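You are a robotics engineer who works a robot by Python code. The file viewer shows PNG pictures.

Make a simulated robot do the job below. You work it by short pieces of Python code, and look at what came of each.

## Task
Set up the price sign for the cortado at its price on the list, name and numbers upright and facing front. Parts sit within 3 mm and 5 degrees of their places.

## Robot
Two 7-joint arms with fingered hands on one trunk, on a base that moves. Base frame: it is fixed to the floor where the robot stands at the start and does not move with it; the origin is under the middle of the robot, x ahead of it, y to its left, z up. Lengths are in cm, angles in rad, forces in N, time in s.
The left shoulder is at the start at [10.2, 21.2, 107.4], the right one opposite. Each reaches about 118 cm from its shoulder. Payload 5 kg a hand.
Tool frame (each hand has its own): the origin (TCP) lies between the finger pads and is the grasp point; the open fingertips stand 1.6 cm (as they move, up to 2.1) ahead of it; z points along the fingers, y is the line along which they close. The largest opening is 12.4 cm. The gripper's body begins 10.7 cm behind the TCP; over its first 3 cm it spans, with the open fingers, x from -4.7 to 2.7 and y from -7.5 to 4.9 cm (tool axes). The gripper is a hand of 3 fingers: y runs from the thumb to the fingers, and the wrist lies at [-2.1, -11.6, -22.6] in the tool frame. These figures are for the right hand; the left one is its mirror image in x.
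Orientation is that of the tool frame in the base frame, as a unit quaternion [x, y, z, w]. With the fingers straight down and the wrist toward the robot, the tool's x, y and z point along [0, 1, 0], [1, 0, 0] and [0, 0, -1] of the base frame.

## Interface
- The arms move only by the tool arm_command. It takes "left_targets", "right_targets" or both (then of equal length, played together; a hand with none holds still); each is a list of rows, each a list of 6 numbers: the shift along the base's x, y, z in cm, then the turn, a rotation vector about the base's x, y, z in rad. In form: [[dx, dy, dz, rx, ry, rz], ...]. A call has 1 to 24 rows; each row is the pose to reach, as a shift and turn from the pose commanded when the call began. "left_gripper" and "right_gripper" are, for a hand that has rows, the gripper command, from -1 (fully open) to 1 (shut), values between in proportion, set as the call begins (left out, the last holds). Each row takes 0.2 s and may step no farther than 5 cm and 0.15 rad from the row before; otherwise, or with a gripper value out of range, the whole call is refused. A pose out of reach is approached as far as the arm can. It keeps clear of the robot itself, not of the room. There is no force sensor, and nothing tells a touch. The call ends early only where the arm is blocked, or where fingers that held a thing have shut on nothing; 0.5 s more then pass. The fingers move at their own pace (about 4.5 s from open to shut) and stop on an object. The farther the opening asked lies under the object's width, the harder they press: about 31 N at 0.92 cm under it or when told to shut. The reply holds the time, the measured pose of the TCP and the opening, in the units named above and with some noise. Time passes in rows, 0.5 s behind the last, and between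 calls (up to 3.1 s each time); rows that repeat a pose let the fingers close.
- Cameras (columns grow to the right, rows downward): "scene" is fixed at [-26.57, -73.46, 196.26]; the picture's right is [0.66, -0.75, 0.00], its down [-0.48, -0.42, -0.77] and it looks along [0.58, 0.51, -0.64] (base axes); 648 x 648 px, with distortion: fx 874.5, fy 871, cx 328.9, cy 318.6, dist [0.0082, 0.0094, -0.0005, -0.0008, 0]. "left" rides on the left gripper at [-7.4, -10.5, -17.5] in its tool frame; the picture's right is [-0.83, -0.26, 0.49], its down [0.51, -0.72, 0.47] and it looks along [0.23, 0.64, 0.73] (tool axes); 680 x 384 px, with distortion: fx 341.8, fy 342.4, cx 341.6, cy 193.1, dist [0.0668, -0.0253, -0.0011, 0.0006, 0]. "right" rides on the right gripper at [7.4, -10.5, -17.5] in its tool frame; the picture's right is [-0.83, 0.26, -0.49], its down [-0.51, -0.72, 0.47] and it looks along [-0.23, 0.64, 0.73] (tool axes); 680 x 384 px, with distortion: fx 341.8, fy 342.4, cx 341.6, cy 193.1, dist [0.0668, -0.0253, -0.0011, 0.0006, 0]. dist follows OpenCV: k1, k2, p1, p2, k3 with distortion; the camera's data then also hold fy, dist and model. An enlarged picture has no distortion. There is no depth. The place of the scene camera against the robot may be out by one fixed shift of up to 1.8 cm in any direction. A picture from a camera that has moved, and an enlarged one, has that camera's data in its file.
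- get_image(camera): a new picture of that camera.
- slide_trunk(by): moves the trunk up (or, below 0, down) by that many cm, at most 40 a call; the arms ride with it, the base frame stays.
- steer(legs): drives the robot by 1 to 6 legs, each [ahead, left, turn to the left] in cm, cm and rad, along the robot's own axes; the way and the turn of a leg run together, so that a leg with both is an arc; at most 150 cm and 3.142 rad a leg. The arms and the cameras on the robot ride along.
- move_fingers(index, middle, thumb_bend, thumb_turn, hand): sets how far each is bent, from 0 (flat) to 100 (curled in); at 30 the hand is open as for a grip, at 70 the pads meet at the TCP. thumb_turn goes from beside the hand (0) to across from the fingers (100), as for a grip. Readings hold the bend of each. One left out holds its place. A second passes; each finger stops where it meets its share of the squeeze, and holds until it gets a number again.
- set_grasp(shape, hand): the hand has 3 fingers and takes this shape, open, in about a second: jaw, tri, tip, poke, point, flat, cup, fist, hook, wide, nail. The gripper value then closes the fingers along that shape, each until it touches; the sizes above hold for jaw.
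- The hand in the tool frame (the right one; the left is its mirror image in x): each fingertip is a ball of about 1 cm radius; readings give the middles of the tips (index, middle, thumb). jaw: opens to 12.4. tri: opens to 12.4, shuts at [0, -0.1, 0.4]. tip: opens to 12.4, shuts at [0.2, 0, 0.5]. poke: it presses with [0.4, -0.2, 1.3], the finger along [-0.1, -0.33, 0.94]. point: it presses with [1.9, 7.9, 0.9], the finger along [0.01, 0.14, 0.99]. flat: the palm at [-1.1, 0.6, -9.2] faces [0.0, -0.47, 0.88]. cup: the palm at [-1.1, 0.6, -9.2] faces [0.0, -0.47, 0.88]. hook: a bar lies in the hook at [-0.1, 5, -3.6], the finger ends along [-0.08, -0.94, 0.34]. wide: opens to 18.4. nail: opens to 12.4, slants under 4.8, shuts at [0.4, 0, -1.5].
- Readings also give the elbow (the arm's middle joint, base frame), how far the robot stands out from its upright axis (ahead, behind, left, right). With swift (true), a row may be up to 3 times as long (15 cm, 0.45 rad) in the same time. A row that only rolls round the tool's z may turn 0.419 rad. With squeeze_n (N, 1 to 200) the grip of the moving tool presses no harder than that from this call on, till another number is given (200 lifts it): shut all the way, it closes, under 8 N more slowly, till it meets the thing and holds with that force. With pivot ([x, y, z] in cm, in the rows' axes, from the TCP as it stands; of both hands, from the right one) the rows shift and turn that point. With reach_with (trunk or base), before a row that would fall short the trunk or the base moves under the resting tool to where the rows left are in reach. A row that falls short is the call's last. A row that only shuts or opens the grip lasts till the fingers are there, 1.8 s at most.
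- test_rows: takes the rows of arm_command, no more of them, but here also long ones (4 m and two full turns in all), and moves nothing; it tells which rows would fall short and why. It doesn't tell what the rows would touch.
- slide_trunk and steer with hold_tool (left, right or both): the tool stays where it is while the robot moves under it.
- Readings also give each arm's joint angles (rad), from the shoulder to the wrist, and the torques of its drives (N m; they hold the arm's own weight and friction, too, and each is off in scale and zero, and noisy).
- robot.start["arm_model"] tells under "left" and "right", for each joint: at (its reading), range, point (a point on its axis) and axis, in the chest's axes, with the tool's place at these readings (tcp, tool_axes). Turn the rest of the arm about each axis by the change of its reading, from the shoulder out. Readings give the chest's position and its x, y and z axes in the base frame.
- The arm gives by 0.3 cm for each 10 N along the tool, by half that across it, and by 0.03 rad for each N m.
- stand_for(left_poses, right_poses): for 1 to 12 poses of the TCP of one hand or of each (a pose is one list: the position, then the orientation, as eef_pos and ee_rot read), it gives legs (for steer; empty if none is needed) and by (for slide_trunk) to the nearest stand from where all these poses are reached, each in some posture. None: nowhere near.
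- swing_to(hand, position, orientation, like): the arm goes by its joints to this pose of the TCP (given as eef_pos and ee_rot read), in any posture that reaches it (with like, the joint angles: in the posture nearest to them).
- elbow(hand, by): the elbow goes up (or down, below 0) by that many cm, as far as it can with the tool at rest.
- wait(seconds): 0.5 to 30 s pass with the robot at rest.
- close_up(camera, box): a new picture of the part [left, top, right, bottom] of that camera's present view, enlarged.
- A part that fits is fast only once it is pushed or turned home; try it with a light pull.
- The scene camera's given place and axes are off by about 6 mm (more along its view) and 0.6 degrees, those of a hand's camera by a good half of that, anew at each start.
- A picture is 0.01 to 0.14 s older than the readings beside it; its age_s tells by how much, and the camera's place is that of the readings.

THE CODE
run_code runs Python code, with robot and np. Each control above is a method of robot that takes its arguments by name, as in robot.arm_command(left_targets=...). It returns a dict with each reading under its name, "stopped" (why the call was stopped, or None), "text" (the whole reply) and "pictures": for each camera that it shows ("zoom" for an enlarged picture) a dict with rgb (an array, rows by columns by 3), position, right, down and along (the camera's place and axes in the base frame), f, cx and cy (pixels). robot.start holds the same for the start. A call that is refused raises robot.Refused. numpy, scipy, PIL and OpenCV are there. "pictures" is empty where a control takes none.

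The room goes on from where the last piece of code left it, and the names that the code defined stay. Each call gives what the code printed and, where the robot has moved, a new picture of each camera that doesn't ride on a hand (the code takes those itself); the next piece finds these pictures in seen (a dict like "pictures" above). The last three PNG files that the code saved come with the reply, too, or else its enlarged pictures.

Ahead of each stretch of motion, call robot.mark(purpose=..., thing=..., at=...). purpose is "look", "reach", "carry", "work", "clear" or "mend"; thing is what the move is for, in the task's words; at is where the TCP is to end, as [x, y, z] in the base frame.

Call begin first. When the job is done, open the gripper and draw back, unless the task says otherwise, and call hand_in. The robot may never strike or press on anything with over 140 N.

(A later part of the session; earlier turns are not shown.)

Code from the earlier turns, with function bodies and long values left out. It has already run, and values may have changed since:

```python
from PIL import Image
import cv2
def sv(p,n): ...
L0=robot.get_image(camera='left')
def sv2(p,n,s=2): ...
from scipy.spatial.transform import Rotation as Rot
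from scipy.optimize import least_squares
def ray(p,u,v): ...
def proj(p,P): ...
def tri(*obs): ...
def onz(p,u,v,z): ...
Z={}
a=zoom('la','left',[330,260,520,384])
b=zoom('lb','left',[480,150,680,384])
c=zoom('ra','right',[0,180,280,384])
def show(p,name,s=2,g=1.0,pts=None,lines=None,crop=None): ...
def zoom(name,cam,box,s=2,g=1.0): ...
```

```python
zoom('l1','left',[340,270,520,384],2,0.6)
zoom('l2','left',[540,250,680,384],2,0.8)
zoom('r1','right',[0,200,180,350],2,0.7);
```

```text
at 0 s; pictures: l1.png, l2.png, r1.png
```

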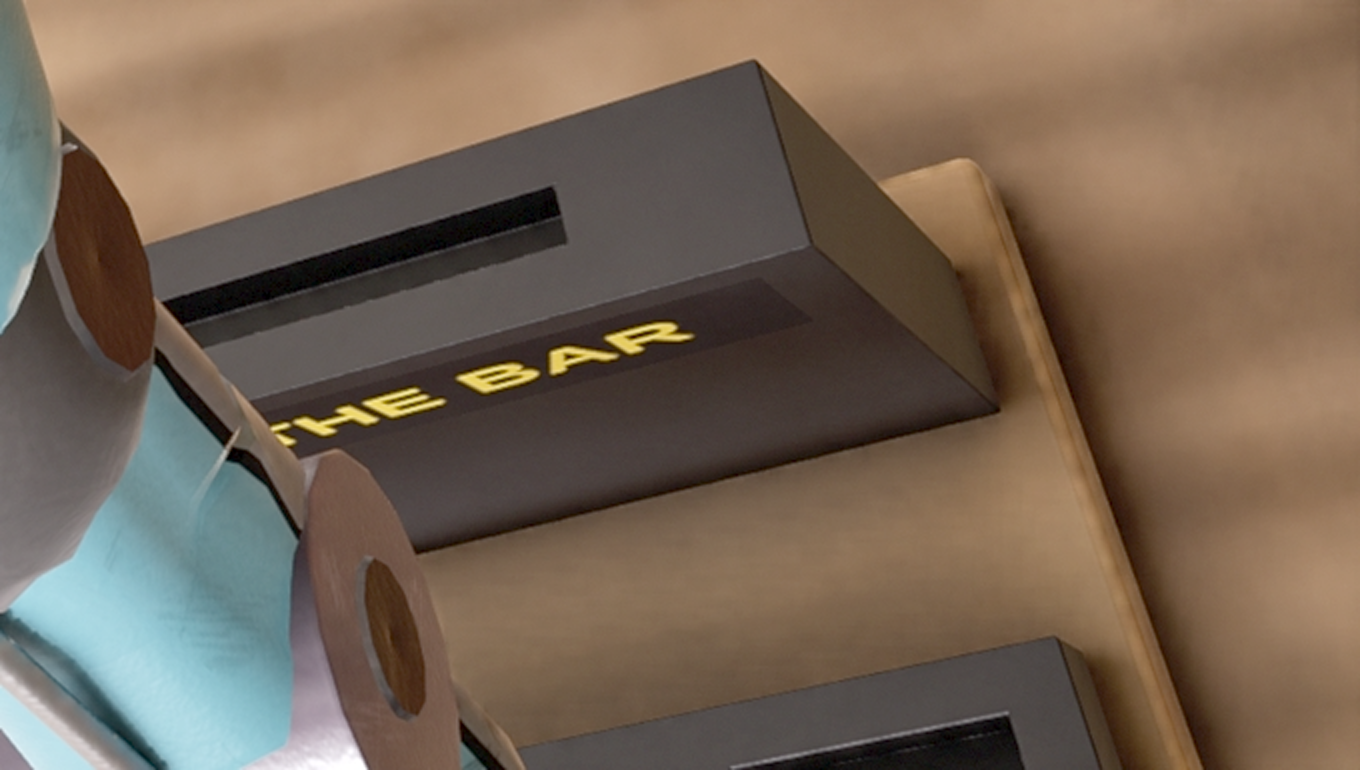

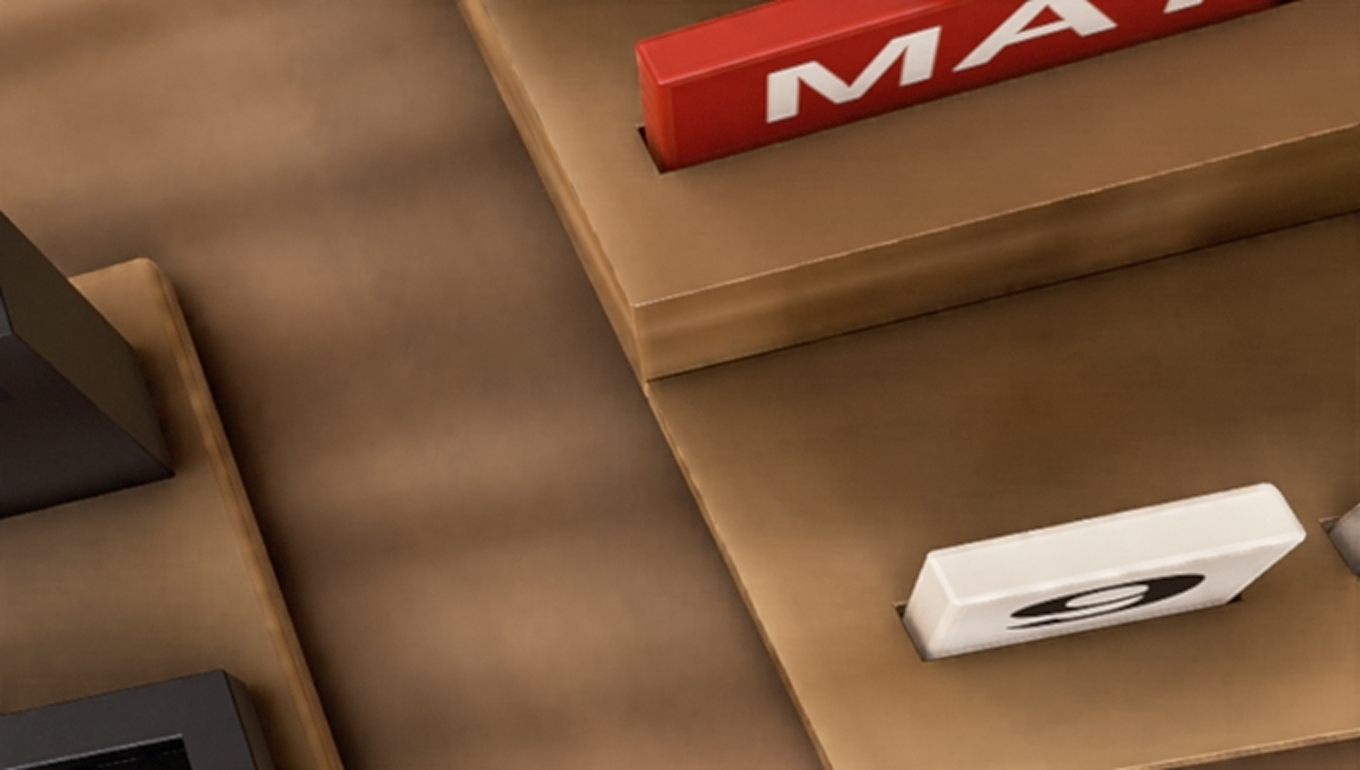

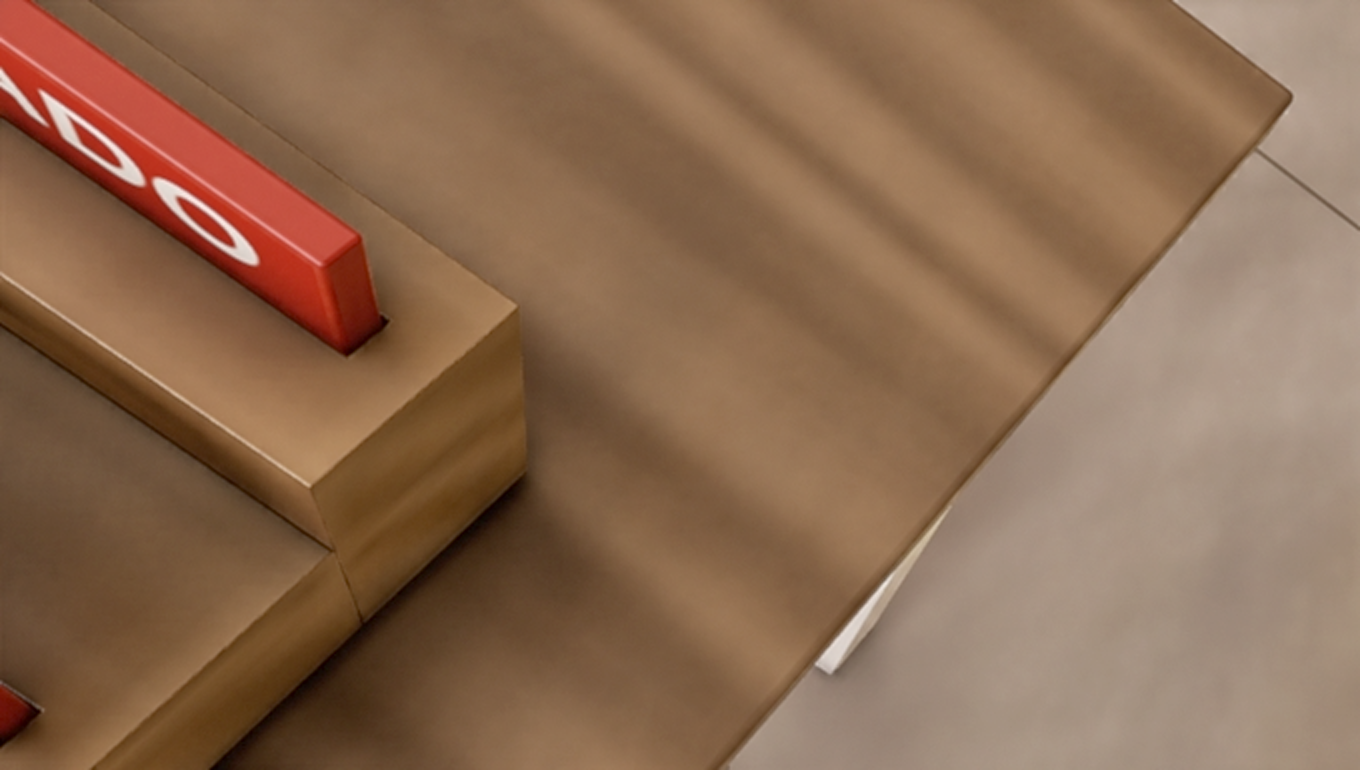

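```python
zoom('l3','left',[420,110,600,250],2,0.8)
zoom('s7','scene',[308,270,428,390],2,0.7)
zoom('s8','scene',[430,425,565,560],2,0.7);
```

```text
at 0 s; pictures: l3.png, s7.png, s8.png
```

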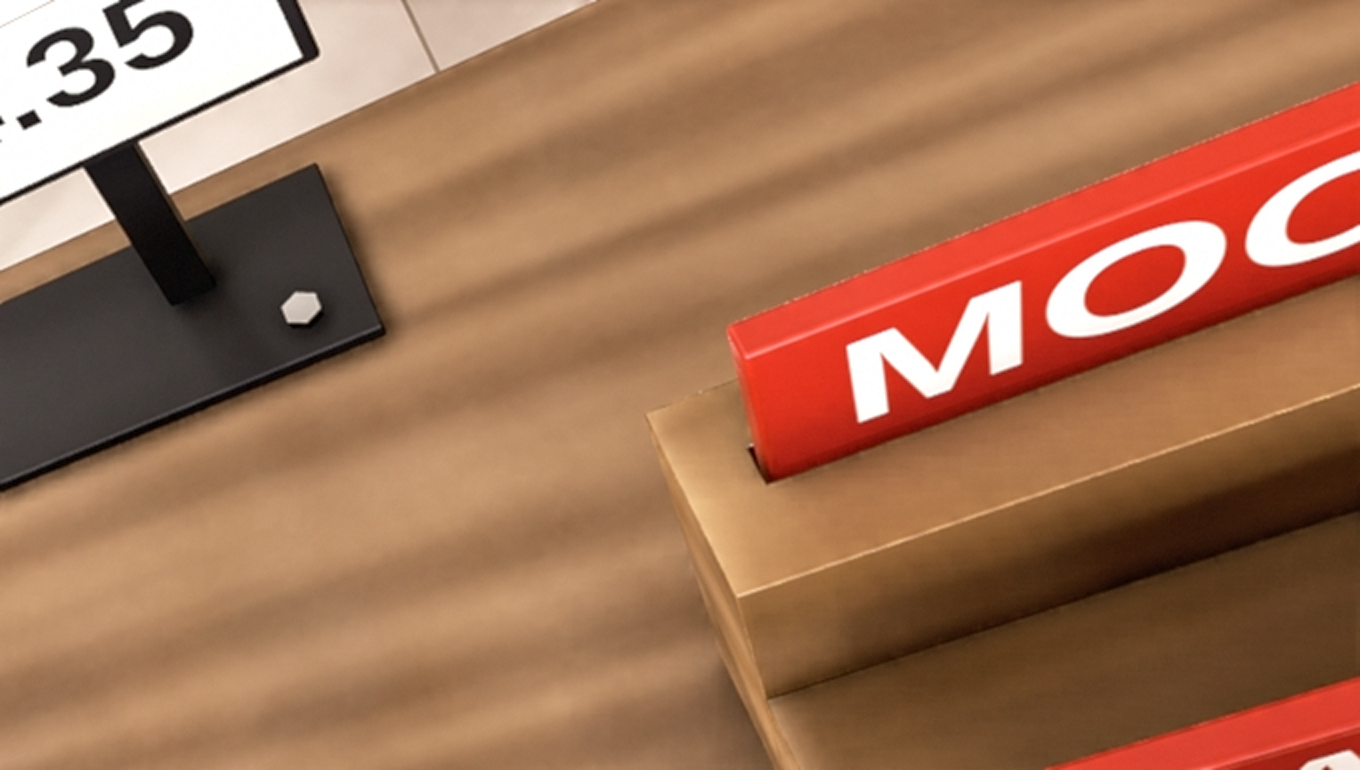

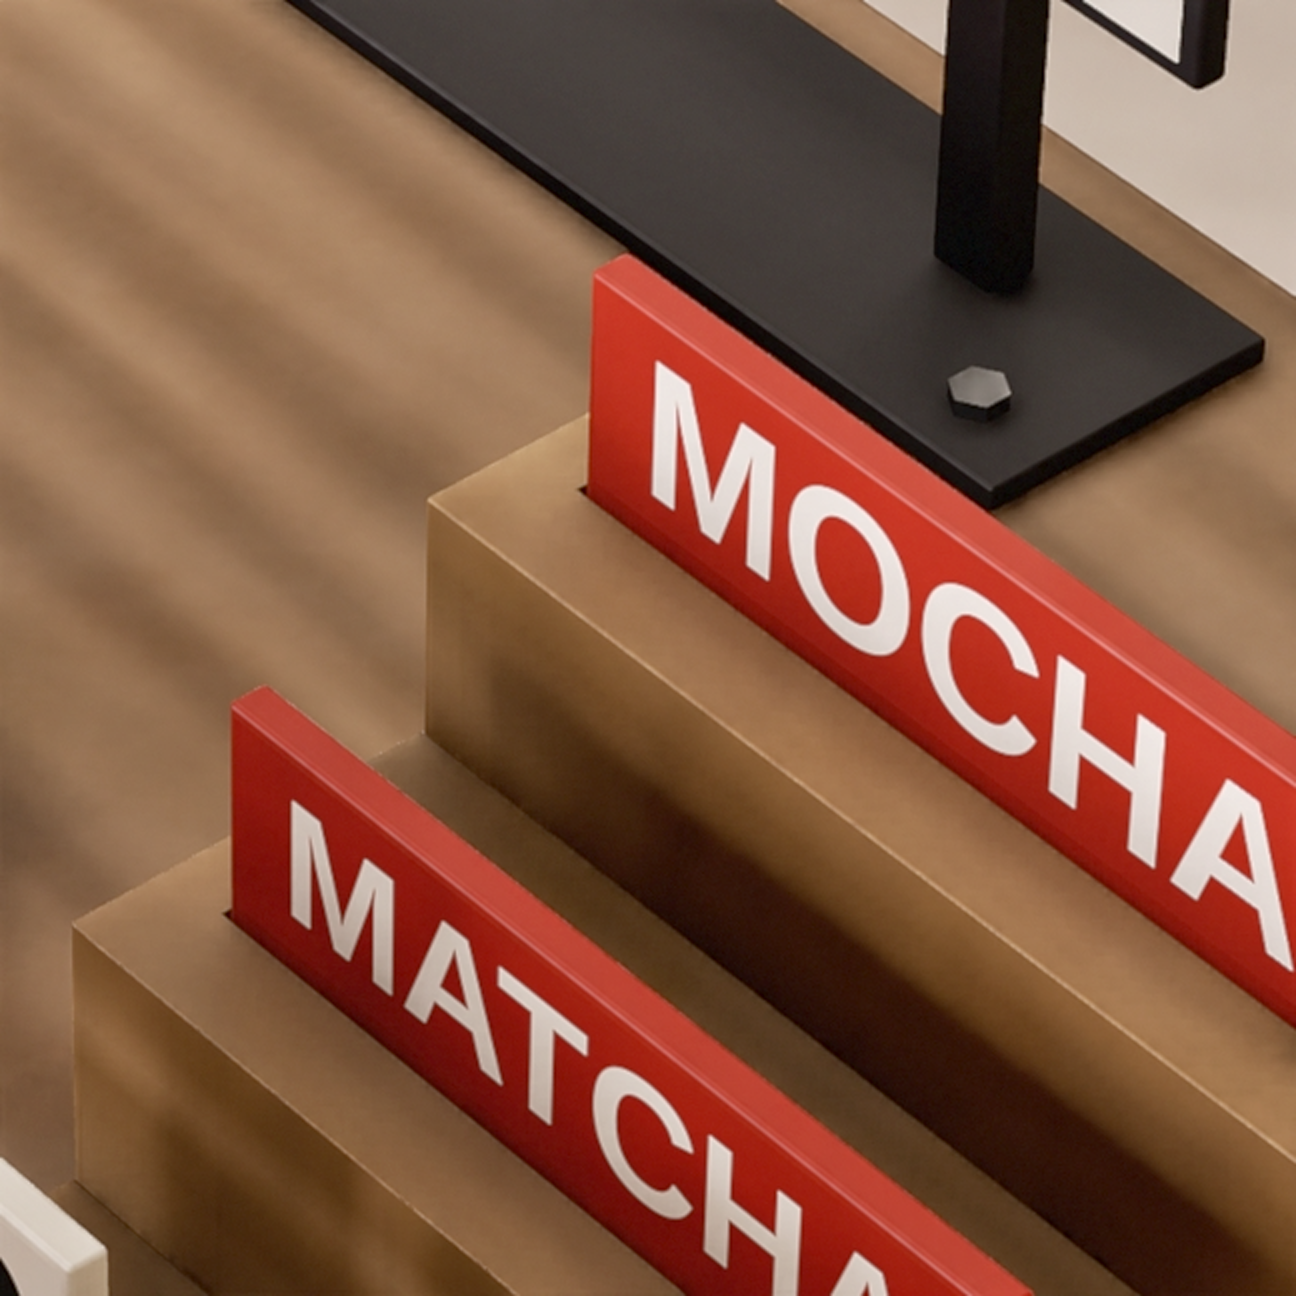

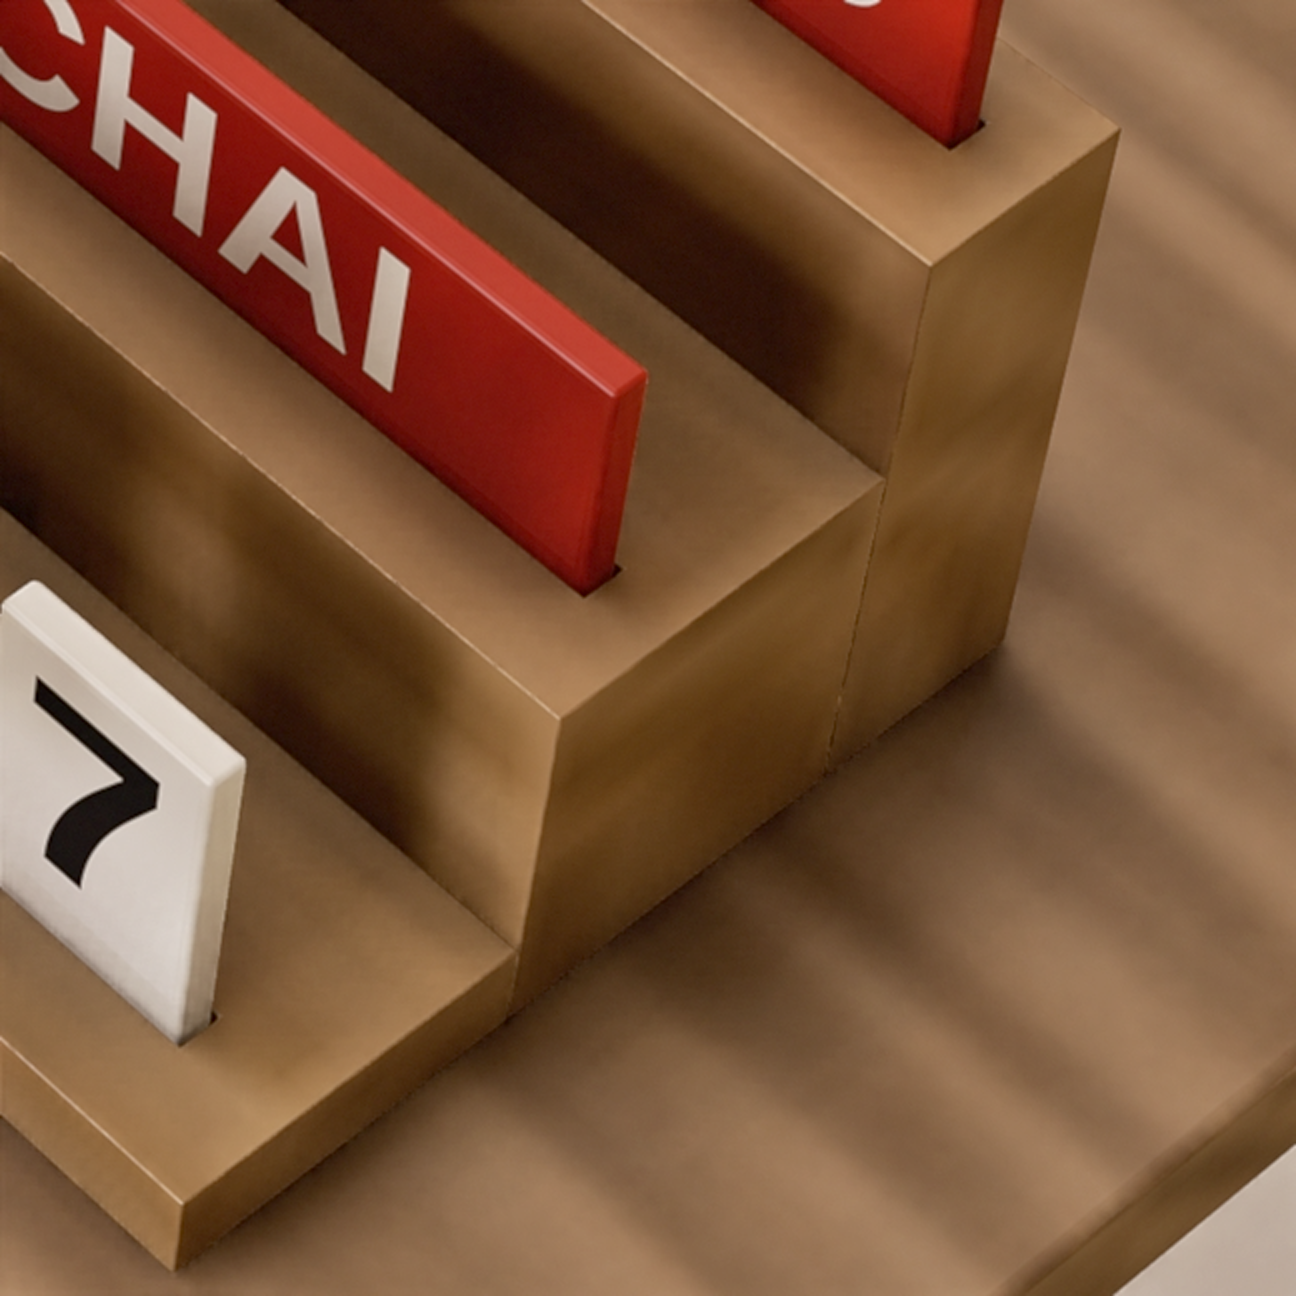

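```python
def px(U,V,s=2,x0=0,y0=0): return ((U+0.5)/s-0.5+x0,(V+0.5)/s-0.5+y0)
print(tri((Z['s1'],*px(1185,848)),(Z['l1'],*px(756,60))))
print(tri((Z['s2'],*px(1164,1069)),(Z['l1'],*px(1057,636))))
print(tri((Z['s7'],*px(73,925)),(Z['l2'],*px(635,305))))
print(tri((Z['s7'],*px(429,499)),(Z['l3'],*px(738,597))))
print(tri((Z['s8'],*px(931,266)),(Z['r1'],*px(311,488))))
print(tri((Z['s8'],*px(1004,641)),(Z['r1'],*px(526,473))))
OBS=[]
def add(pic,d,s=2,x0=0,y0=0,w=1.0):
    for k,(U,V) in d.items(): OBS.append((pic,k,px(U,V,s,x0,y0),w))
add('s1',{'bt.FL':(107,183),'bt.BL':(250,119),'bt.BR':(1185,848),'bt.FR':(1037,921),'bb.FL':(178,805),'ns.FL':(274,251),'ns.BL':(317,232),'ns.BR':(995,763),'ns.FR':(950,785),'d1.FL':(49,994),'d1.BL':(92,973),'d1.FR':(210,1136)})
add('s2',{'rt.FL':(134,358),'rt.FR':(1018,1146),'rt.BR':(1164,1069),'rb.FL':(147,457),'rb.FR':(1026,1250),'rb.BR':(1171,1174),'d1.FL':(359,490),'d1.BL':(402,470),'d1.FR':(521,632),'d2.FL':(636,737),'d2.BL':(681,714),'d2.FR':(806,887),'d2.BR':(851,864),'d3.FL':(847,923),'d3.BL':(892,900),'d3.FR':(1025,1081),'d3.BR':(1070,1057),'bb.FL':(488,301)})
add('s3',{'bt.FR':(870,143),'bt.BR':(1018,68),'bb.FR':(903,788),'bb.BR':(1041,714),'rt.FR':(541,871),'rt.BR':(687,794),'rb.FR':(549,975),'rb.BR':(694,899)})
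add('l1',{'bt.BR':(756,60),'bt.FR':(811,245),'bb.FR':(999,410),'ns.BR':(554,184),'ns.FR':(568,243),'rt.BR':(1057,636),'d3.BR':(1009,713),'d3.BL':(732,767)})
add('s4',{'t1.FL':(68,579),'t1.BL':(467,351),'t2.FL':(463,67),'k0.FL':(263,590),'k0.FR':(467,772),'k0.BR':(515,745),'k1.FL':(537,838),'k1.FR':(753,1030),'k1.BR':(801,1000),'k2.FL':(828,1099),'k2.BR':(1104,1270)})
add('s5',{'k2.FR':(27,364),'k2.BR':(75,332),'k3.FL':(107,434),'k3.FR':(344,650),'k3.BR':(394,618),'k4.FL':(429,725),'k4.FR':(680,951),'k4.BR':(731,917),'k5.FL':(768,1031),'k5.FR':(1036,1270),'k5.BR':(1086,1236)})
add('s7',{'t2.FL':(73,925),'t1.BL':(76,1180),'t2.BL':(425,733),'t3.FL':(429,499),'bolt':(980,386),'mo.FL':(578,490),'ma.FL':(222,914)})
add('s8',{'t1.FR':(183,1204),'t0.FR':(176,1270),'t1.BR':(517,951),'t2.FR':(560,718),'t2.BR':(884,478),'t3.FR':(931,266),'t3.BR':(1120,130),'t0.BR':(1004,641),'ch.FR':(584,598),'ch.BR':(623,570)})
add('s6',{'t3.FR':(1044,1256),'t3.BR':(1280,1086),'co.FL':(33,335),'co.FR':(1067,1112),'co.BR':(1113,1080)})
add('r1',{'t3.FR':(311,488),'t3.BR':(517,306),'t2.BR':(333,551),'t0.BR':(526,473),'co.FR':(347,357),'co.BR':(389,321),'ch.BR':(43,710)})
add('l2',{'t2.FL':(635,305),'t1.BL':(647,380),'k0.BL':(893,604),'k0.FL':(923,662),'k0.FR':(1243,600),'k1.BL':(1319,520),'ma.FL':(661,174),'ma.BL':(636,128),'rt.BR':(223,670),'d3.BR':(183,736),'bb.FR':(175,475)})
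add('l3',{'t3.FL':(738,597),'t3.BL':(647,414),'t2.BL':(769,698),'bolt':(301,307),'mo.FL':(767,484),'mo.BL':(747,448)})
for k in ['l1','l2','l3','la','r1','ra']: print(k,Z[k]['position'],Z[k]['along'],Z[k]['right'])
```

```text
(array([ 60.19,  10.41, 103.2 ]), [0.98, 0.98])
(array([54.08, 11.75, 92.02]), [0.99, 0.99])
(array([56.09,  2.22, 95.52]), [0.92, 0.92])
(array([ 62.99,   0.97, 100.97]), [0.82, 0.82])
(array([ 57.81, -38.55,  98.51]), [0.9, 0.9])
(array([ 61.98, -39.47,  86.55]), [0.95, 0.95])
l1 [ 48.18   5.96 136.16] [ 0.6398  0.2314 -0.7329] [-0.2619 -0.8309 -0.4909]
l2 [ 48.18   5.96 136.16] [ 0.6398  0.2314 -0.7329] [-0.2619 -0.8309 -0.4909]
l3 [ 48.18   5.96 136.16] [ 0.6398  0.2314 -0.7329] [-0.2619 -0.8309 -0.4909]
la [ 48.18   5.96 136.16] [ 0.6398  0.2314 -0.7329] [-0.2619 -0.8309 -0.4909]
r1 [ 50.66 -49.03 140.81] [ 0.6401 -0.2323 -0.7324] [ 0.2626 -0.8298  0.4926]
ra [ 50.66 -49.03 140.81] [ 0.6401 -0.2323 -0.7324] [ 0.2626 -0.8298  0.4926]
at 0 s; pictures: none, as the robot has not moved
```

```python
P0=dict(sx=59.5,sy=21,syaw=-0.1,zb=102,z0=89,zr=91,bw=3.4,bl=22,sw=1.0,sl=16.3,ra=-6.5,rw=3.4,rl=22,rb=0,d1=2,d2=-4,d3=-9,dl=4.3,dw=1.0,nb=0,
        kx=46,ky=-17,kyaw=-0.13,L=40,a1=7,a2=14,a3=19,zt=87,h1=89,h2=94,h3=99,ka=2.5,kb0=15,kp=6,kl=4.3,kw=1.0,na2=9.5,na3=16.5,nbb=9,nl=16.3,nw=1.0,bx=80,by=10,bz=88)
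PRI={}
for c,(st,sr) in dict(scene=(1.1,0.008),left=(0.25,0.005),right=(0.25,0.005)).items():
    for i in range(3):
        P0[f'{c}_t{i}']=0;PRI[f'{c}_t{i}']=(0,st);P0[f'{c}_r{i}']=0;PRI[f'{c}_r{i}']=(0,sr)
def Rz(a): return np.array([[np.cos(a),-np.sin(a),0],[np.sin(a),np.cos(a),0],[0,0,1]])
def sgn(q,a,b,z): return np.array([q['sx'],q['sy'],0])+Rz(q['syaw'])@np.array([a,b,z])
def rck(q,a,b,z): return np.array([q['kx'],q['ky'],0])+Rz(q['kyaw'])@np.array([a,b,z])
EXTRA={}
def point(q,k):
    if k in EXTRA: return EXTRA[k](q)
    if k=='bolt': return np.array([q['bx'],q['by'],q['bz']])
    n,c=k.split('.'); fa={'F':-.5,'B':.5,'C':0}[c[0]]; fb={'L':.5,'R':-.5,'C':0}[c[1]]
    if n=='bt': return sgn(q,fa*q['bw'],fb*q['bl'],q['zb'])
    if n=='bb': return sgn(q,fa*q['bw'],fb*q['bl'],q['z0'])
    if n=='ns': return sgn(q,fa*q['sw'],q['nb']+fb*q['sl'],q['zb'])
    if n=='rt': return sgn(q,q['ra']+fa*q['rw'],q['rb']+fb*q['rl'],q['zr'])
    if n=='rb': return sgn(q,q['ra']+fa*q['rw'],q['rb']+fb*q['rl'],q['z0'])
    if n in('d1','d2','d3'): return sgn(q,q['ra']+fa*q['dw'],q[n]+fb*q['dl'],q['zr'])
    if n[0]=='t':
        lo,hi,z={'t0':(0,q['a3'],q['zt']),'t1':(0,q['a1'],q['h1']),'t2':(q['a1'],q['a2'],q['h2']),'t3':(q['a2'],q['a3'],q['h3'])}[n]
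        return rck(q,lo+(hi-lo)*(fa+.5),fb*q['L'],z)
    if n[0]=='k': return rck(q,q['ka']+fa*q['kw'],q['kb0']-int(n[1])*q['kp']+fb*q['kl'],q['h1'])
    a,z={'mo':('na3','h3'),'co':('na3','h3'),'ma':('na2','h2'),'ch':('na2','h2')}[n]
    return rck(q,q[a]+fa*q['nw'],(1 if n in('mo','ma') else -1)*q['nbb']+fb*q['nl'],q[z])
def camR(p):
    M=np.array([p['right'],p['down'],p['along']],float).T
    U,_,Vt=np.linalg.svd(M);return U@Vt
def corr(p,q=None,cam=None):
    q=q or Q; c=cam or p['cam']; M=camR(p)
    t=np.array([q[f'{c}_t{i}'] for i in range(3)]);r=np.array([q[f'{c}_r{i}'] for i in range(3)])
    v=p.get('view')
    if v and f'{v}_t0' in q:
        t=t+np.array([q[f'{v}_t{i}'] for i in range(3)]);r=r+np.array([q[f'{v}_r{i}'] for i in range(3)])
    M2=M@Rot.from_rotvec(r).as_matrix()
    o=dict(p);o['position']=np.array(p['position'])+M@t;o['right'],o['down'],o['along']=M2.T
    return o
def newview(v,st=0.05,sr=0.0015):
    for i in range(3):
        for s,sg in(('t',st),('r',sr)):
            Q.setdefault(f'{v}_{s}{i}',0);PRI[f'{v}_{s}{i}']=(0,sg)
Q=dict(P0)
for k in('l1','l2','l3'):Z[k]['view']='vl0'
Z['r1']['view']='vr0';newview('vl0');newview('vr0')
XRES=[]
def fit(verbose=True):
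    global Q,COV,KEYS
    KEYS=list(Q)
    def res(x):
        q=dict(zip(KEYS,x));cs={};r=[];pc={}
        for pic,k,uv,w in OBS:
            if pic not in cs: cs[pic]=corr(Z[pic],q)
            if k not in pc: pc[k]=point(q,k)
            r+=list((proj(cs[pic],pc[k])-uv)*w/0.7)
        r+=[(q[k]-m)/s for k,(m,s) in PRI.items()]
        for f in XRES: r+=list(f(q))
        return np.array(r)
    s=least_squares(res,np.array([Q[k] for k in KEYS],float),x_scale='jac',loss='soft_l1',f_scale=2.0)
    Q=dict(zip(KEYS,s.x));COV=np.linalg.pinv(s.jac.T@s.jac)
    r=s.fun[:2*len(OBS)].reshape(-1,2)*0.7
    print('rms px',np.sqrt((r**2).mean()).round(2))
    for o,e in zip(OBS,r):
        if np.hypot(*e)>2: print(o[0],o[1],e.round(1))
    if verbose: print(', '.join(f'{k}={Q[k]:.3f}±{np.sqrt(COV[i,i]):.3f}' for i,k in enumerate(KEYS) if not k.startswith('v')))
fit()
```

```text
rms px 0.45
sx=62.470±0.264, sy=22.593±0.327, syaw=-0.171±0.003, zb=102.054±0.312, z0=89.457±0.372, zr=91.568±0.361, bw=2.714±0.022, bl=24.687±0.152, sw=0.848±0.021, sl=17.936±0.114, ra=-6.628±0.041, rw=2.692±0.022, rl=24.727±0.153, rb=0.014±0.021, d1=4.769±0.037, d2=-3.157±0.031, d3=-8.903±0.058, dl=4.657±0.032, dw=0.831±0.013, nb=0.029±0.018, kx=46.573±0.205, ky=-16.888±0.199, kyaw=-0.171±0.003, L=40.532±0.244, a1=7.384±0.048, a2=14.796±0.091, a3=19.198±0.117, zt=87.279±0.384, h1=88.982±0.373, h2=94.649±0.345, h3=99.604±0.322, ka=2.435±0.022, kb0=15.875±0.096, kp=6.338±0.038, kl=4.729±0.030, kw=0.881±0.011, na2=9.846±0.063, na3=17.257±0.106, nbb=9.894±0.061, nl=18.025±0.110, nw=0.878±0.016, bx=84.298±0.329, by=3.801±0.280, bz=88.227±0.394, scene_t0=0.995±0.395, scene_r0=-0.002±0.001, scene_t1=-0.255±0.259, scene_r1=0.007±0.003, scene_t2=0.466±0.664, scene_r2=0.010±0.002, left_t0=0.037±0.220, left_r0=0.002±0.002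, left_t1=0.069±0.213, left_r1=-0.005±0.002, left_t2=0.226±0.232, left_r2=-0.000±0.003, right_t0=0.100±0.227, right_r0=0.005±0.003, right_t1=0.009±0.203, right_r1=-0.005±0.003, right_t2=-0.248±0.229, right_r2=0.001±0.003
at 0 s; pictures: none, as the robot has not moved
```

```python
def boxlines(c,R,dims):
    # c: centre of top face; dims (thick,width,height) going down
    t,w,h=dims
    V={(i,j,k):np.array(c)+R@np.array([(i-.5)*t,(j-.5)*w,-k*h]) for i in(0,1) for j in(0,1) for k in(0,1)}
    return [(V[a],V[b]) for a in V for b in V if a<b and sum(x!=y for x,y in zip(a,b))==1]
def onplane(p,u,v,P,n):
    o,d=ray(p,u,v);return o+d*np.dot(P-o,n)/np.dot(d,n)
RK=Rz(Q['kyaw']);K0=rck(Q,0,0,0)
c=corr(Z['s5'])
for (U,V,a) in [(813,716,-.36),(1078,950,-.36),(858,686,.36),(1123,915,.36),(779,1040,-.36)]:
    print((RK.T@(onplane(c,*px(U,V),rck(Q,Q['ka']+a,0,0),RK[:,0])-K0)-[0,Q['kb0']-5*Q['kp'],Q['h1']]).round(2))
c=corr(Z['s6'])
for (U,V,a) in [(72,88,-.36),(1115,853,-.36),(110,63,.36),(1157,822,.36)]:
    print((RK.T@(onplane(c,*px(U,V),rck(Q,Q['na3']+a,0,0),RK[:,0])-K0)-[0,-Q['nbb'],Q['h3']]).round(2))
ls=[]
for i in range(6): ls+=boxlines(point(Q,f'k{i}.CC')+[0,0,5.65],RK,(0.75,4.5,5.65))
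show(corr(Z['s5']),'o1',2,0.8,lines=ls);show(corr(Z['l2']),'o2',4,0.8,lines=ls,crop=(400,200,680,385))
```

```text
[2.08 2.27 6.19]
[ 2.08 -2.26  6.13]
[2.8  2.23 6.25]
[ 2.8  -2.29  6.25]
[ 2.08  2.25 -0.13]
[16.9   8.87  4.52]
[16.9  -8.86  4.44]
[17.62  8.89  4.54]
[17.62 -8.89  4.53]
at 0 s; pictures: o1.png, o2.png
```

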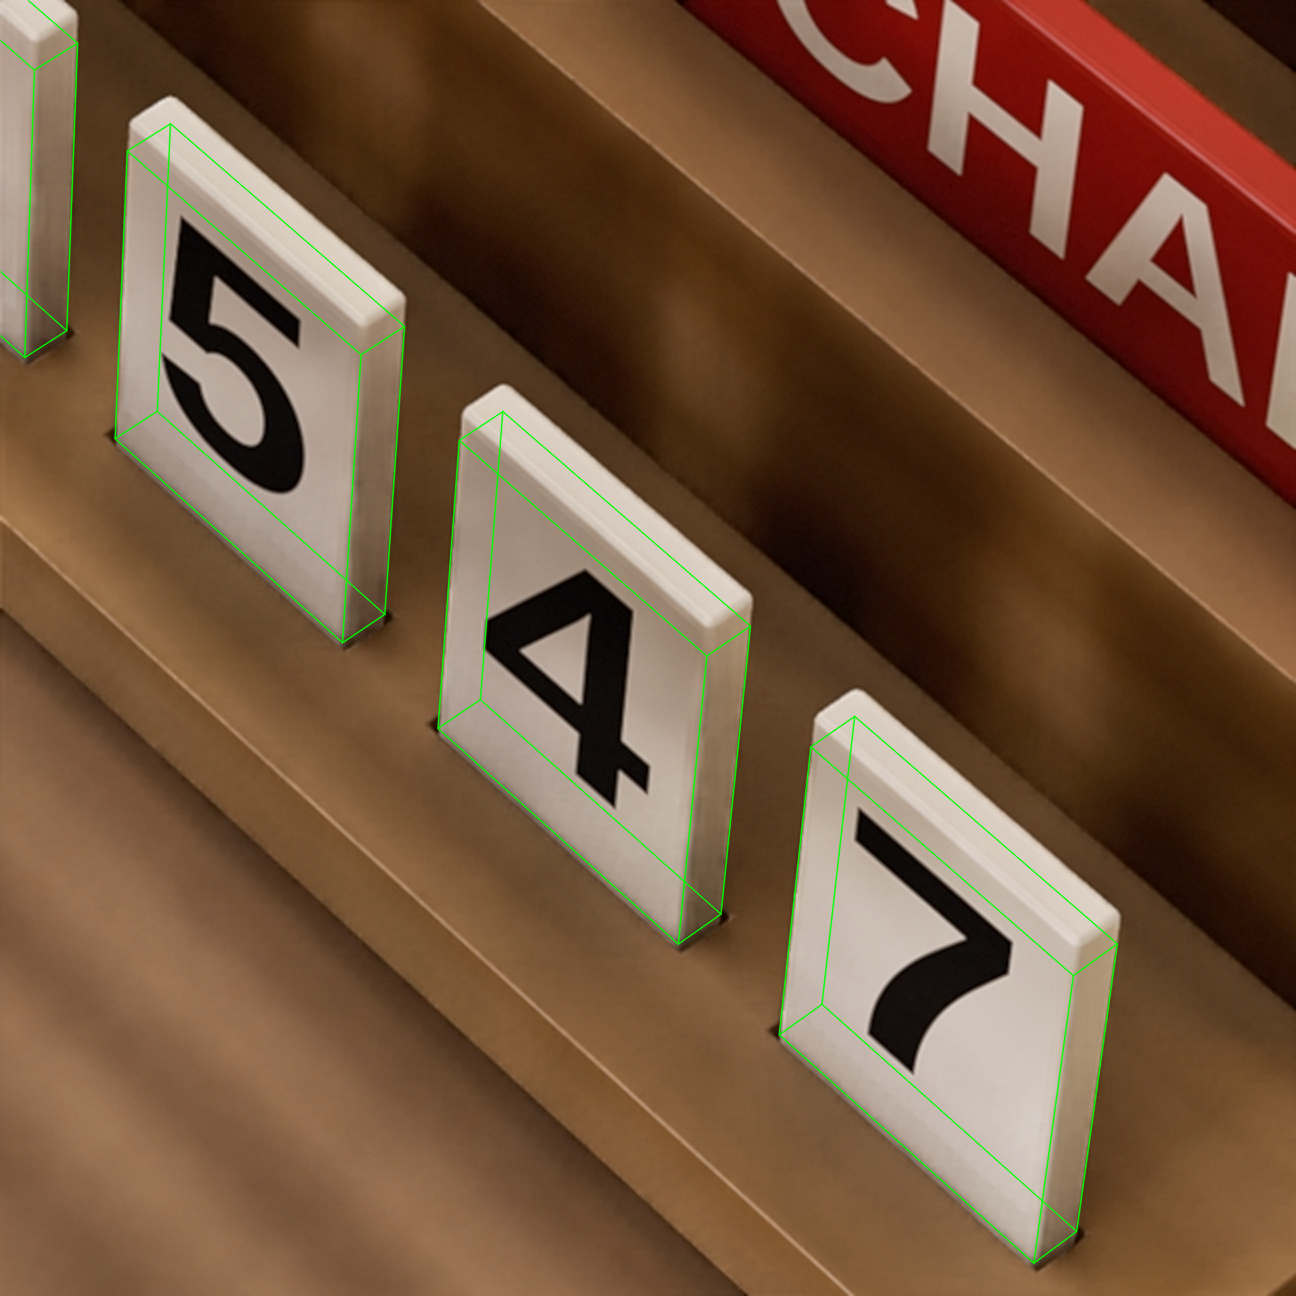

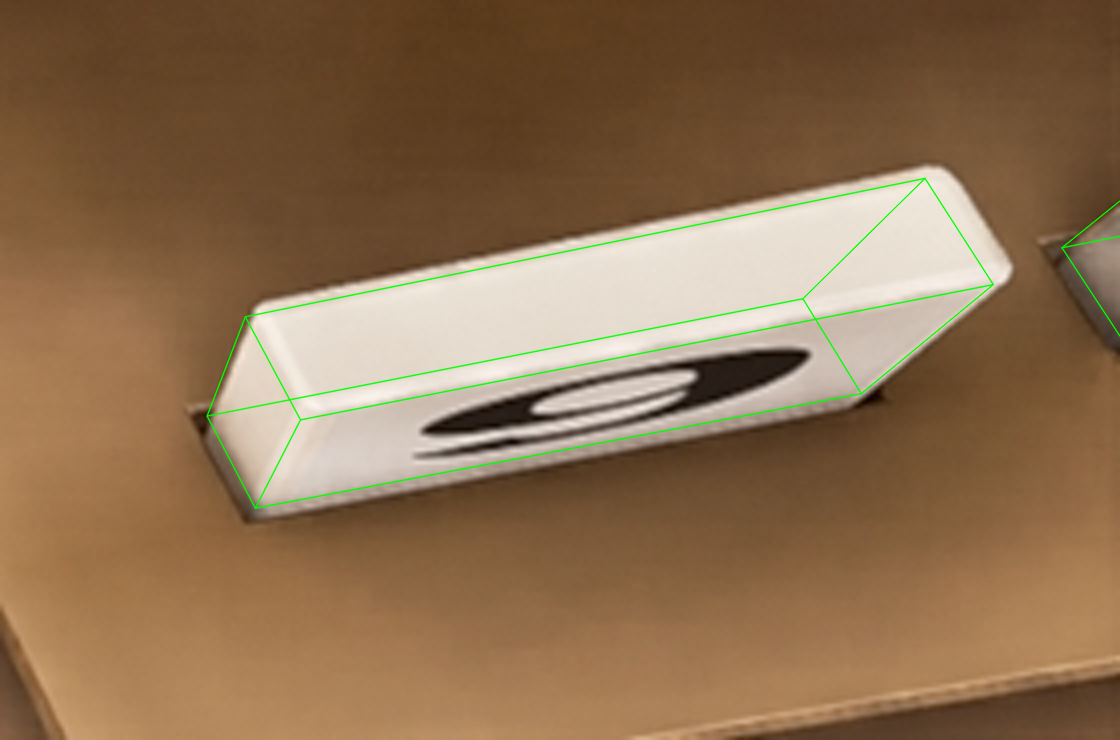

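```python
print({k:v for k,v in L0.items() if k!='pictures'})
R0m=np.array([[0,1,0],[1,0,0],[0,0,-1.]])
RG=Rz(Q['kyaw'])@R0m
for k in ['k1.CC','k5.CC','k3.CC','co.CC','d1.CC','d2.CC','d3.CC','ns.CC']: print(k,point(Q,k).round(2))
c=corr(Z['l1']); RS=Rz(Q['syaw'])
print('slot floor',onplane(c,*px(559,215),point(Q,'ns.BR'),RS[:,0])-point(Q,'ns.BR'))
cp=np.array(robot.start['left_eef_pos']);cR=R0m.copy()
def row(P,R): return [float(v) for v in np.r_[np.array(P)-cp,Rot.from_matrix(R@cR.T).as_rotvec()]]
up=np.array([0,0,1.])
for a,b,h in [('k1','d1',5.2),('k5','d2',5.2),('co','ns',3.4)]:
    A=point(Q,a+'.CC')+h*up;B=point(Q,b+'.CC')+h*up
    rows=[row(A+10*up,RG),row(A,RG),row(A+12*up,RG),row(B+9*up,RG),row(B,RG)]
    print(a,robot.test_rows(left_targets=rows)['text'])
p=zoom('h1','scene',[190,110,330,250],2,0.7)
```

```text
{'stopped': None, 'text': 'taken', 'taken': ''}
k1.CC [50.59 -7.9  88.98]
k5.CC [ 46.29 -32.89  88.98]
k3.CC [ 48.44 -20.4   88.98]
co.CC [ 61.9  -29.57  99.6 ]
d1.CC [56.75 28.42 91.57]
d2.CC [55.4  20.61 91.57]
d3.CC [54.43 14.95 91.57]
ns.CC [ 62.47  22.62 102.05]
slot floor [ 0.06872303  0.39872946 -1.31134163]
k1 every row is in reach
left fingertips at the last pose, as now bent (base frame): [[63.6, 26.4, 96.4], [64.0, 28.9, 96.3], [49.7, 29.8, 96.6]]
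k5 every row is in reach
left fingertips at the last pose, as now bent (base frame): [[62.2, 18.6, 96.4], [62.7, 21.1, 96.3], [48.3, 21.9, 96.6]]
co every row is in reach
left fingertips at the last pose, as now bent (base frame): [[69.3, 20.6, 105.1], [69.7, 23.1, 105.0], [55.4, 24.0, 105.3]]
at 0 s; pictures: scene, h1.png
```

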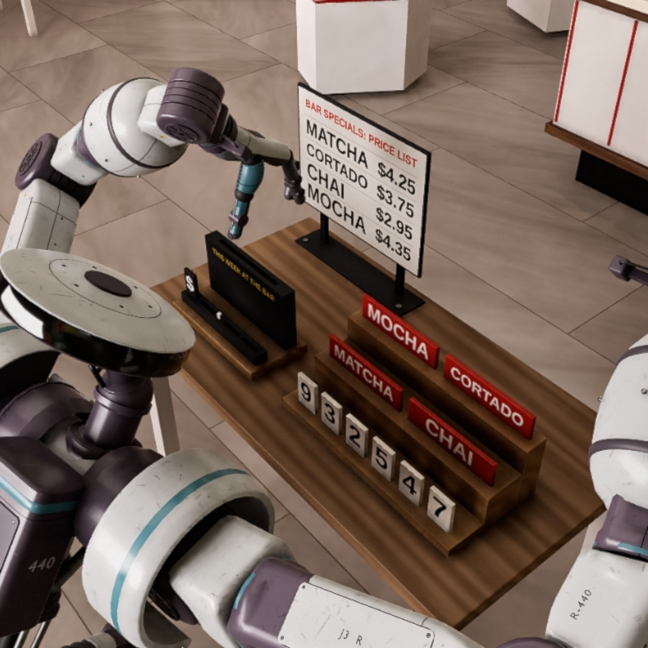

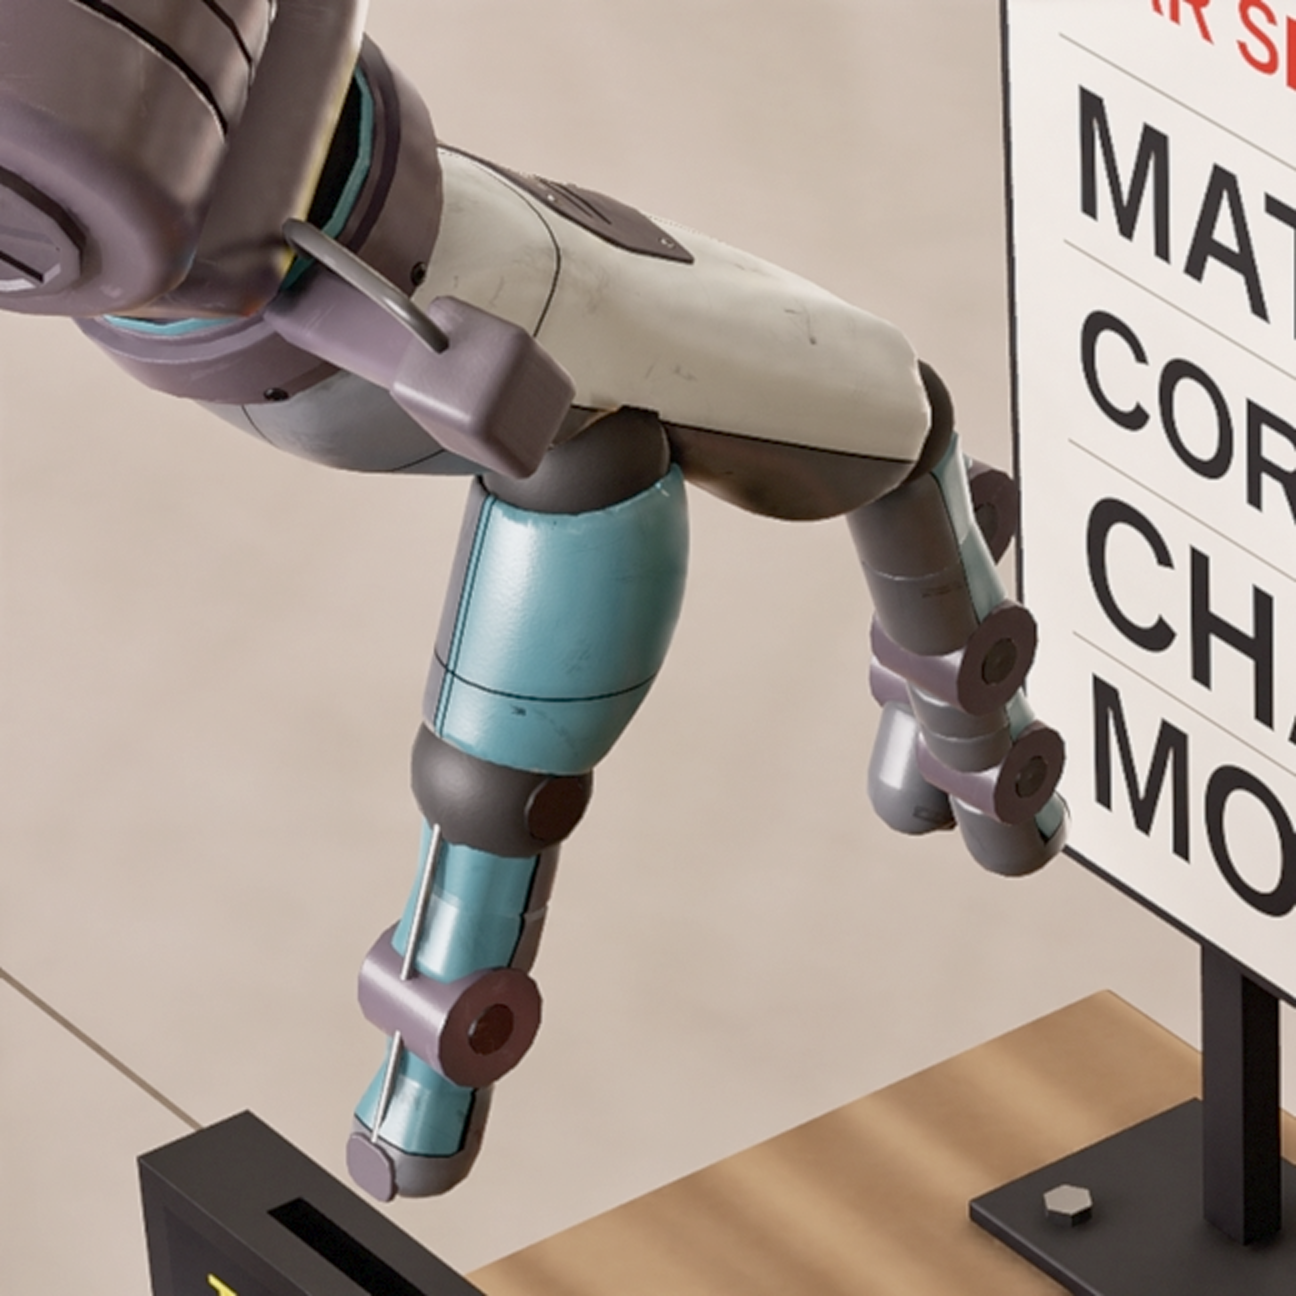

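```python
from math import comb
cp=np.array(robot.start['left_eef_pos'],float); cR=Rot.from_quat(robot.start['left_ee_rot']).as_matrix()
LOG=[]
def gv(w): return float(np.clip(1-2*w/12.4,-1,1))
def bez(ctrl,n,ease=True):
    ctrl=np.array(ctrl,float);m=len(ctrl)-1
    t=np.linspace(0,1,400)[:,None]
    C=sum(comb(m,i)*t**i*(1-t)**(m-i)*ctrl[i] for i in range(m+1))
    s=np.r_[0,np.cumsum(np.linalg.norm(np.diff(C,axis=0),axis=1))]+1e-9*np.arange(400)
    u=np.arange(1,n+1)/n
    if ease: u=0.25*u+0.75*(3*u*u-2*u**3)
    return np.stack([np.interp(u*s[-1],s,C[:,j]) for j in range(3)],1),u
def report(r):
    global last,mp,mR
    last=r;mp=np.array(r['left_eef_pos']);mR=Rot.from_quat(r['left_ee_rot']).as_matrix()
    LOG.append((cp.copy(),cR.copy(),{k:v for k,v in r.items() if k!='pictures'}))
    print('t',r['time_s'],'stopped',r['stopped'],'pos',mp,'err',(mp-cp).round(2),'roterr',Rot.from_matrix(mR@cR.T).as_rotvec().round(4),'w',r['left_gripper_width'])
    print('  tips',r['left_fingertips'],'q',r['left_joint angles'],'tau',r['left_joint torques'],'elbow',r['left_elbow'],'chest',r['chest position'],r['robot x, y, heading'])
def mkrows(ctrl,n,R=None,ease=True):
    R=cR if R is None else R
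    Ps,u=bez([cp]+list(ctrl),n,ease);rv=Rot.from_matrix(R@cR.T).as_rotvec()
    return [[float(v) for v in np.r_[P-cp,rv*ui]] for P,ui in zip(Ps,u)]
def send(rows,g=None,**kw):
    global cp,cR
    if g is not None: kw['left_gripper']=g
    r=robot.arm_command(left_targets=rows,**kw)
    cp=cp+np.array(rows[-1][:3]);cR=Rot.from_rotvec(rows[-1][3:]).as_matrix()@cR
    report(r)
    if r['stopped']: print(r['text'])
    return r
def go(ctrl,n,R=None,g=None,ease=True,**kw): return send(mkrows(ctrl,n,R,ease),g,**kw)
ea,eb=RK[:,0],RK[:,1]
A=point(Q,'k1.CC')+5.25*up-0.2*eb
robot.mark(purpose='reach',thing='digit 3',at=[float(v) for v in A])
r=go([A+18*up,A+5*up],16,RG,gv(3.0))
print(r['text']); print(r['pictures'].keys())
p=robot.get_image(camera='left')['pictures']['left'];p['cam']='left';show(corr(p),'l',2,0.8,lines=ls)
```

```text
t 3.7 stopped None pos [50.52 -8.   99.26] err [-0.04  0.1   0.03] roterr [ 0.0039 -0.0046  0.0065] w 3.15
  tips [[-0.85, 2.48, 0.5], [1.53, 2.39, 0.46], [0.02, -2.63, 0.29]] q [2.482, 0.433, -1.41, 2.377, -1.841, 1.719, -1.395] tau [33.47, 0.68, 13.19, -0.94, -1.14, 0.78, 0.01] elbow [53.45, 37.79, 120.06] chest [8.52, -0.12, 108.79] [-0.27, -0.25, -0.003]
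time_s: 3.7
left_eef_pos: [50.52, -8.0, 99.26]
left_ee_rot: [0.763, 0.647, 0.003, 0.0]
left_gripper_width: 3.15
left_shape: jaw
left_bend: [61.0, 61.0, 60.0, 100.0]
left_fingertips: [[-0.85, 2.48, 0.5], [1.53, 2.39, 0.46], [0.02, -2.63, 0.29]]
left_joint angles: [2.482, 0.433, -1.41, 2.377, -1.841, 1.719, -1.395]
left_joint torques: [33.47, 0.68, 13.19, -0.94, -1.14, 0.78, 0.01]
left_elbow: [53.45, 37.79, 120.06]
right_eef_pos: [61.19, -56.44, 123.38]
right_ee_rot: [0.707, 0.707, 0.001, 0.001]
right_gripper_width: 12.38
right_shape: jaw
right_bend: [30.0, 30.0, 30.0, 97.0]
right_fingertips: [[0.92, 7.12, 0.47], [-1.57, 7.18, 0.52], [0.0, -7.19, 0.18]]
right_joint angles: [0.782, 1.923, 0.375, 1.688, 1.864, -1.388, 0.241]
right_joint torques: [16.51, 32.14, 12.69, -6.45, -1.09, 1.03, 0.37]
right_elbow: [10.85, -65.67, 125.56]
left joints allow a turn about the tool's z of: [1.222, -4.887]
trunk travel left (down, up): [-26.3, 30.1]
robot x, y, heading: [-0.27, -0.25, -0.003]
stands out: [70.8, 29.9, 46.1, 74.0]
chest position: [8.52, -0.12, 108.79]
chest axes: [[0.8019, 0.0, -0.5974], [0.0, 1.0, 0.0], [0.5974, 0.0, 0.8019]]
dict_keys([])
at 4 s; pictures: scene, l.png
```

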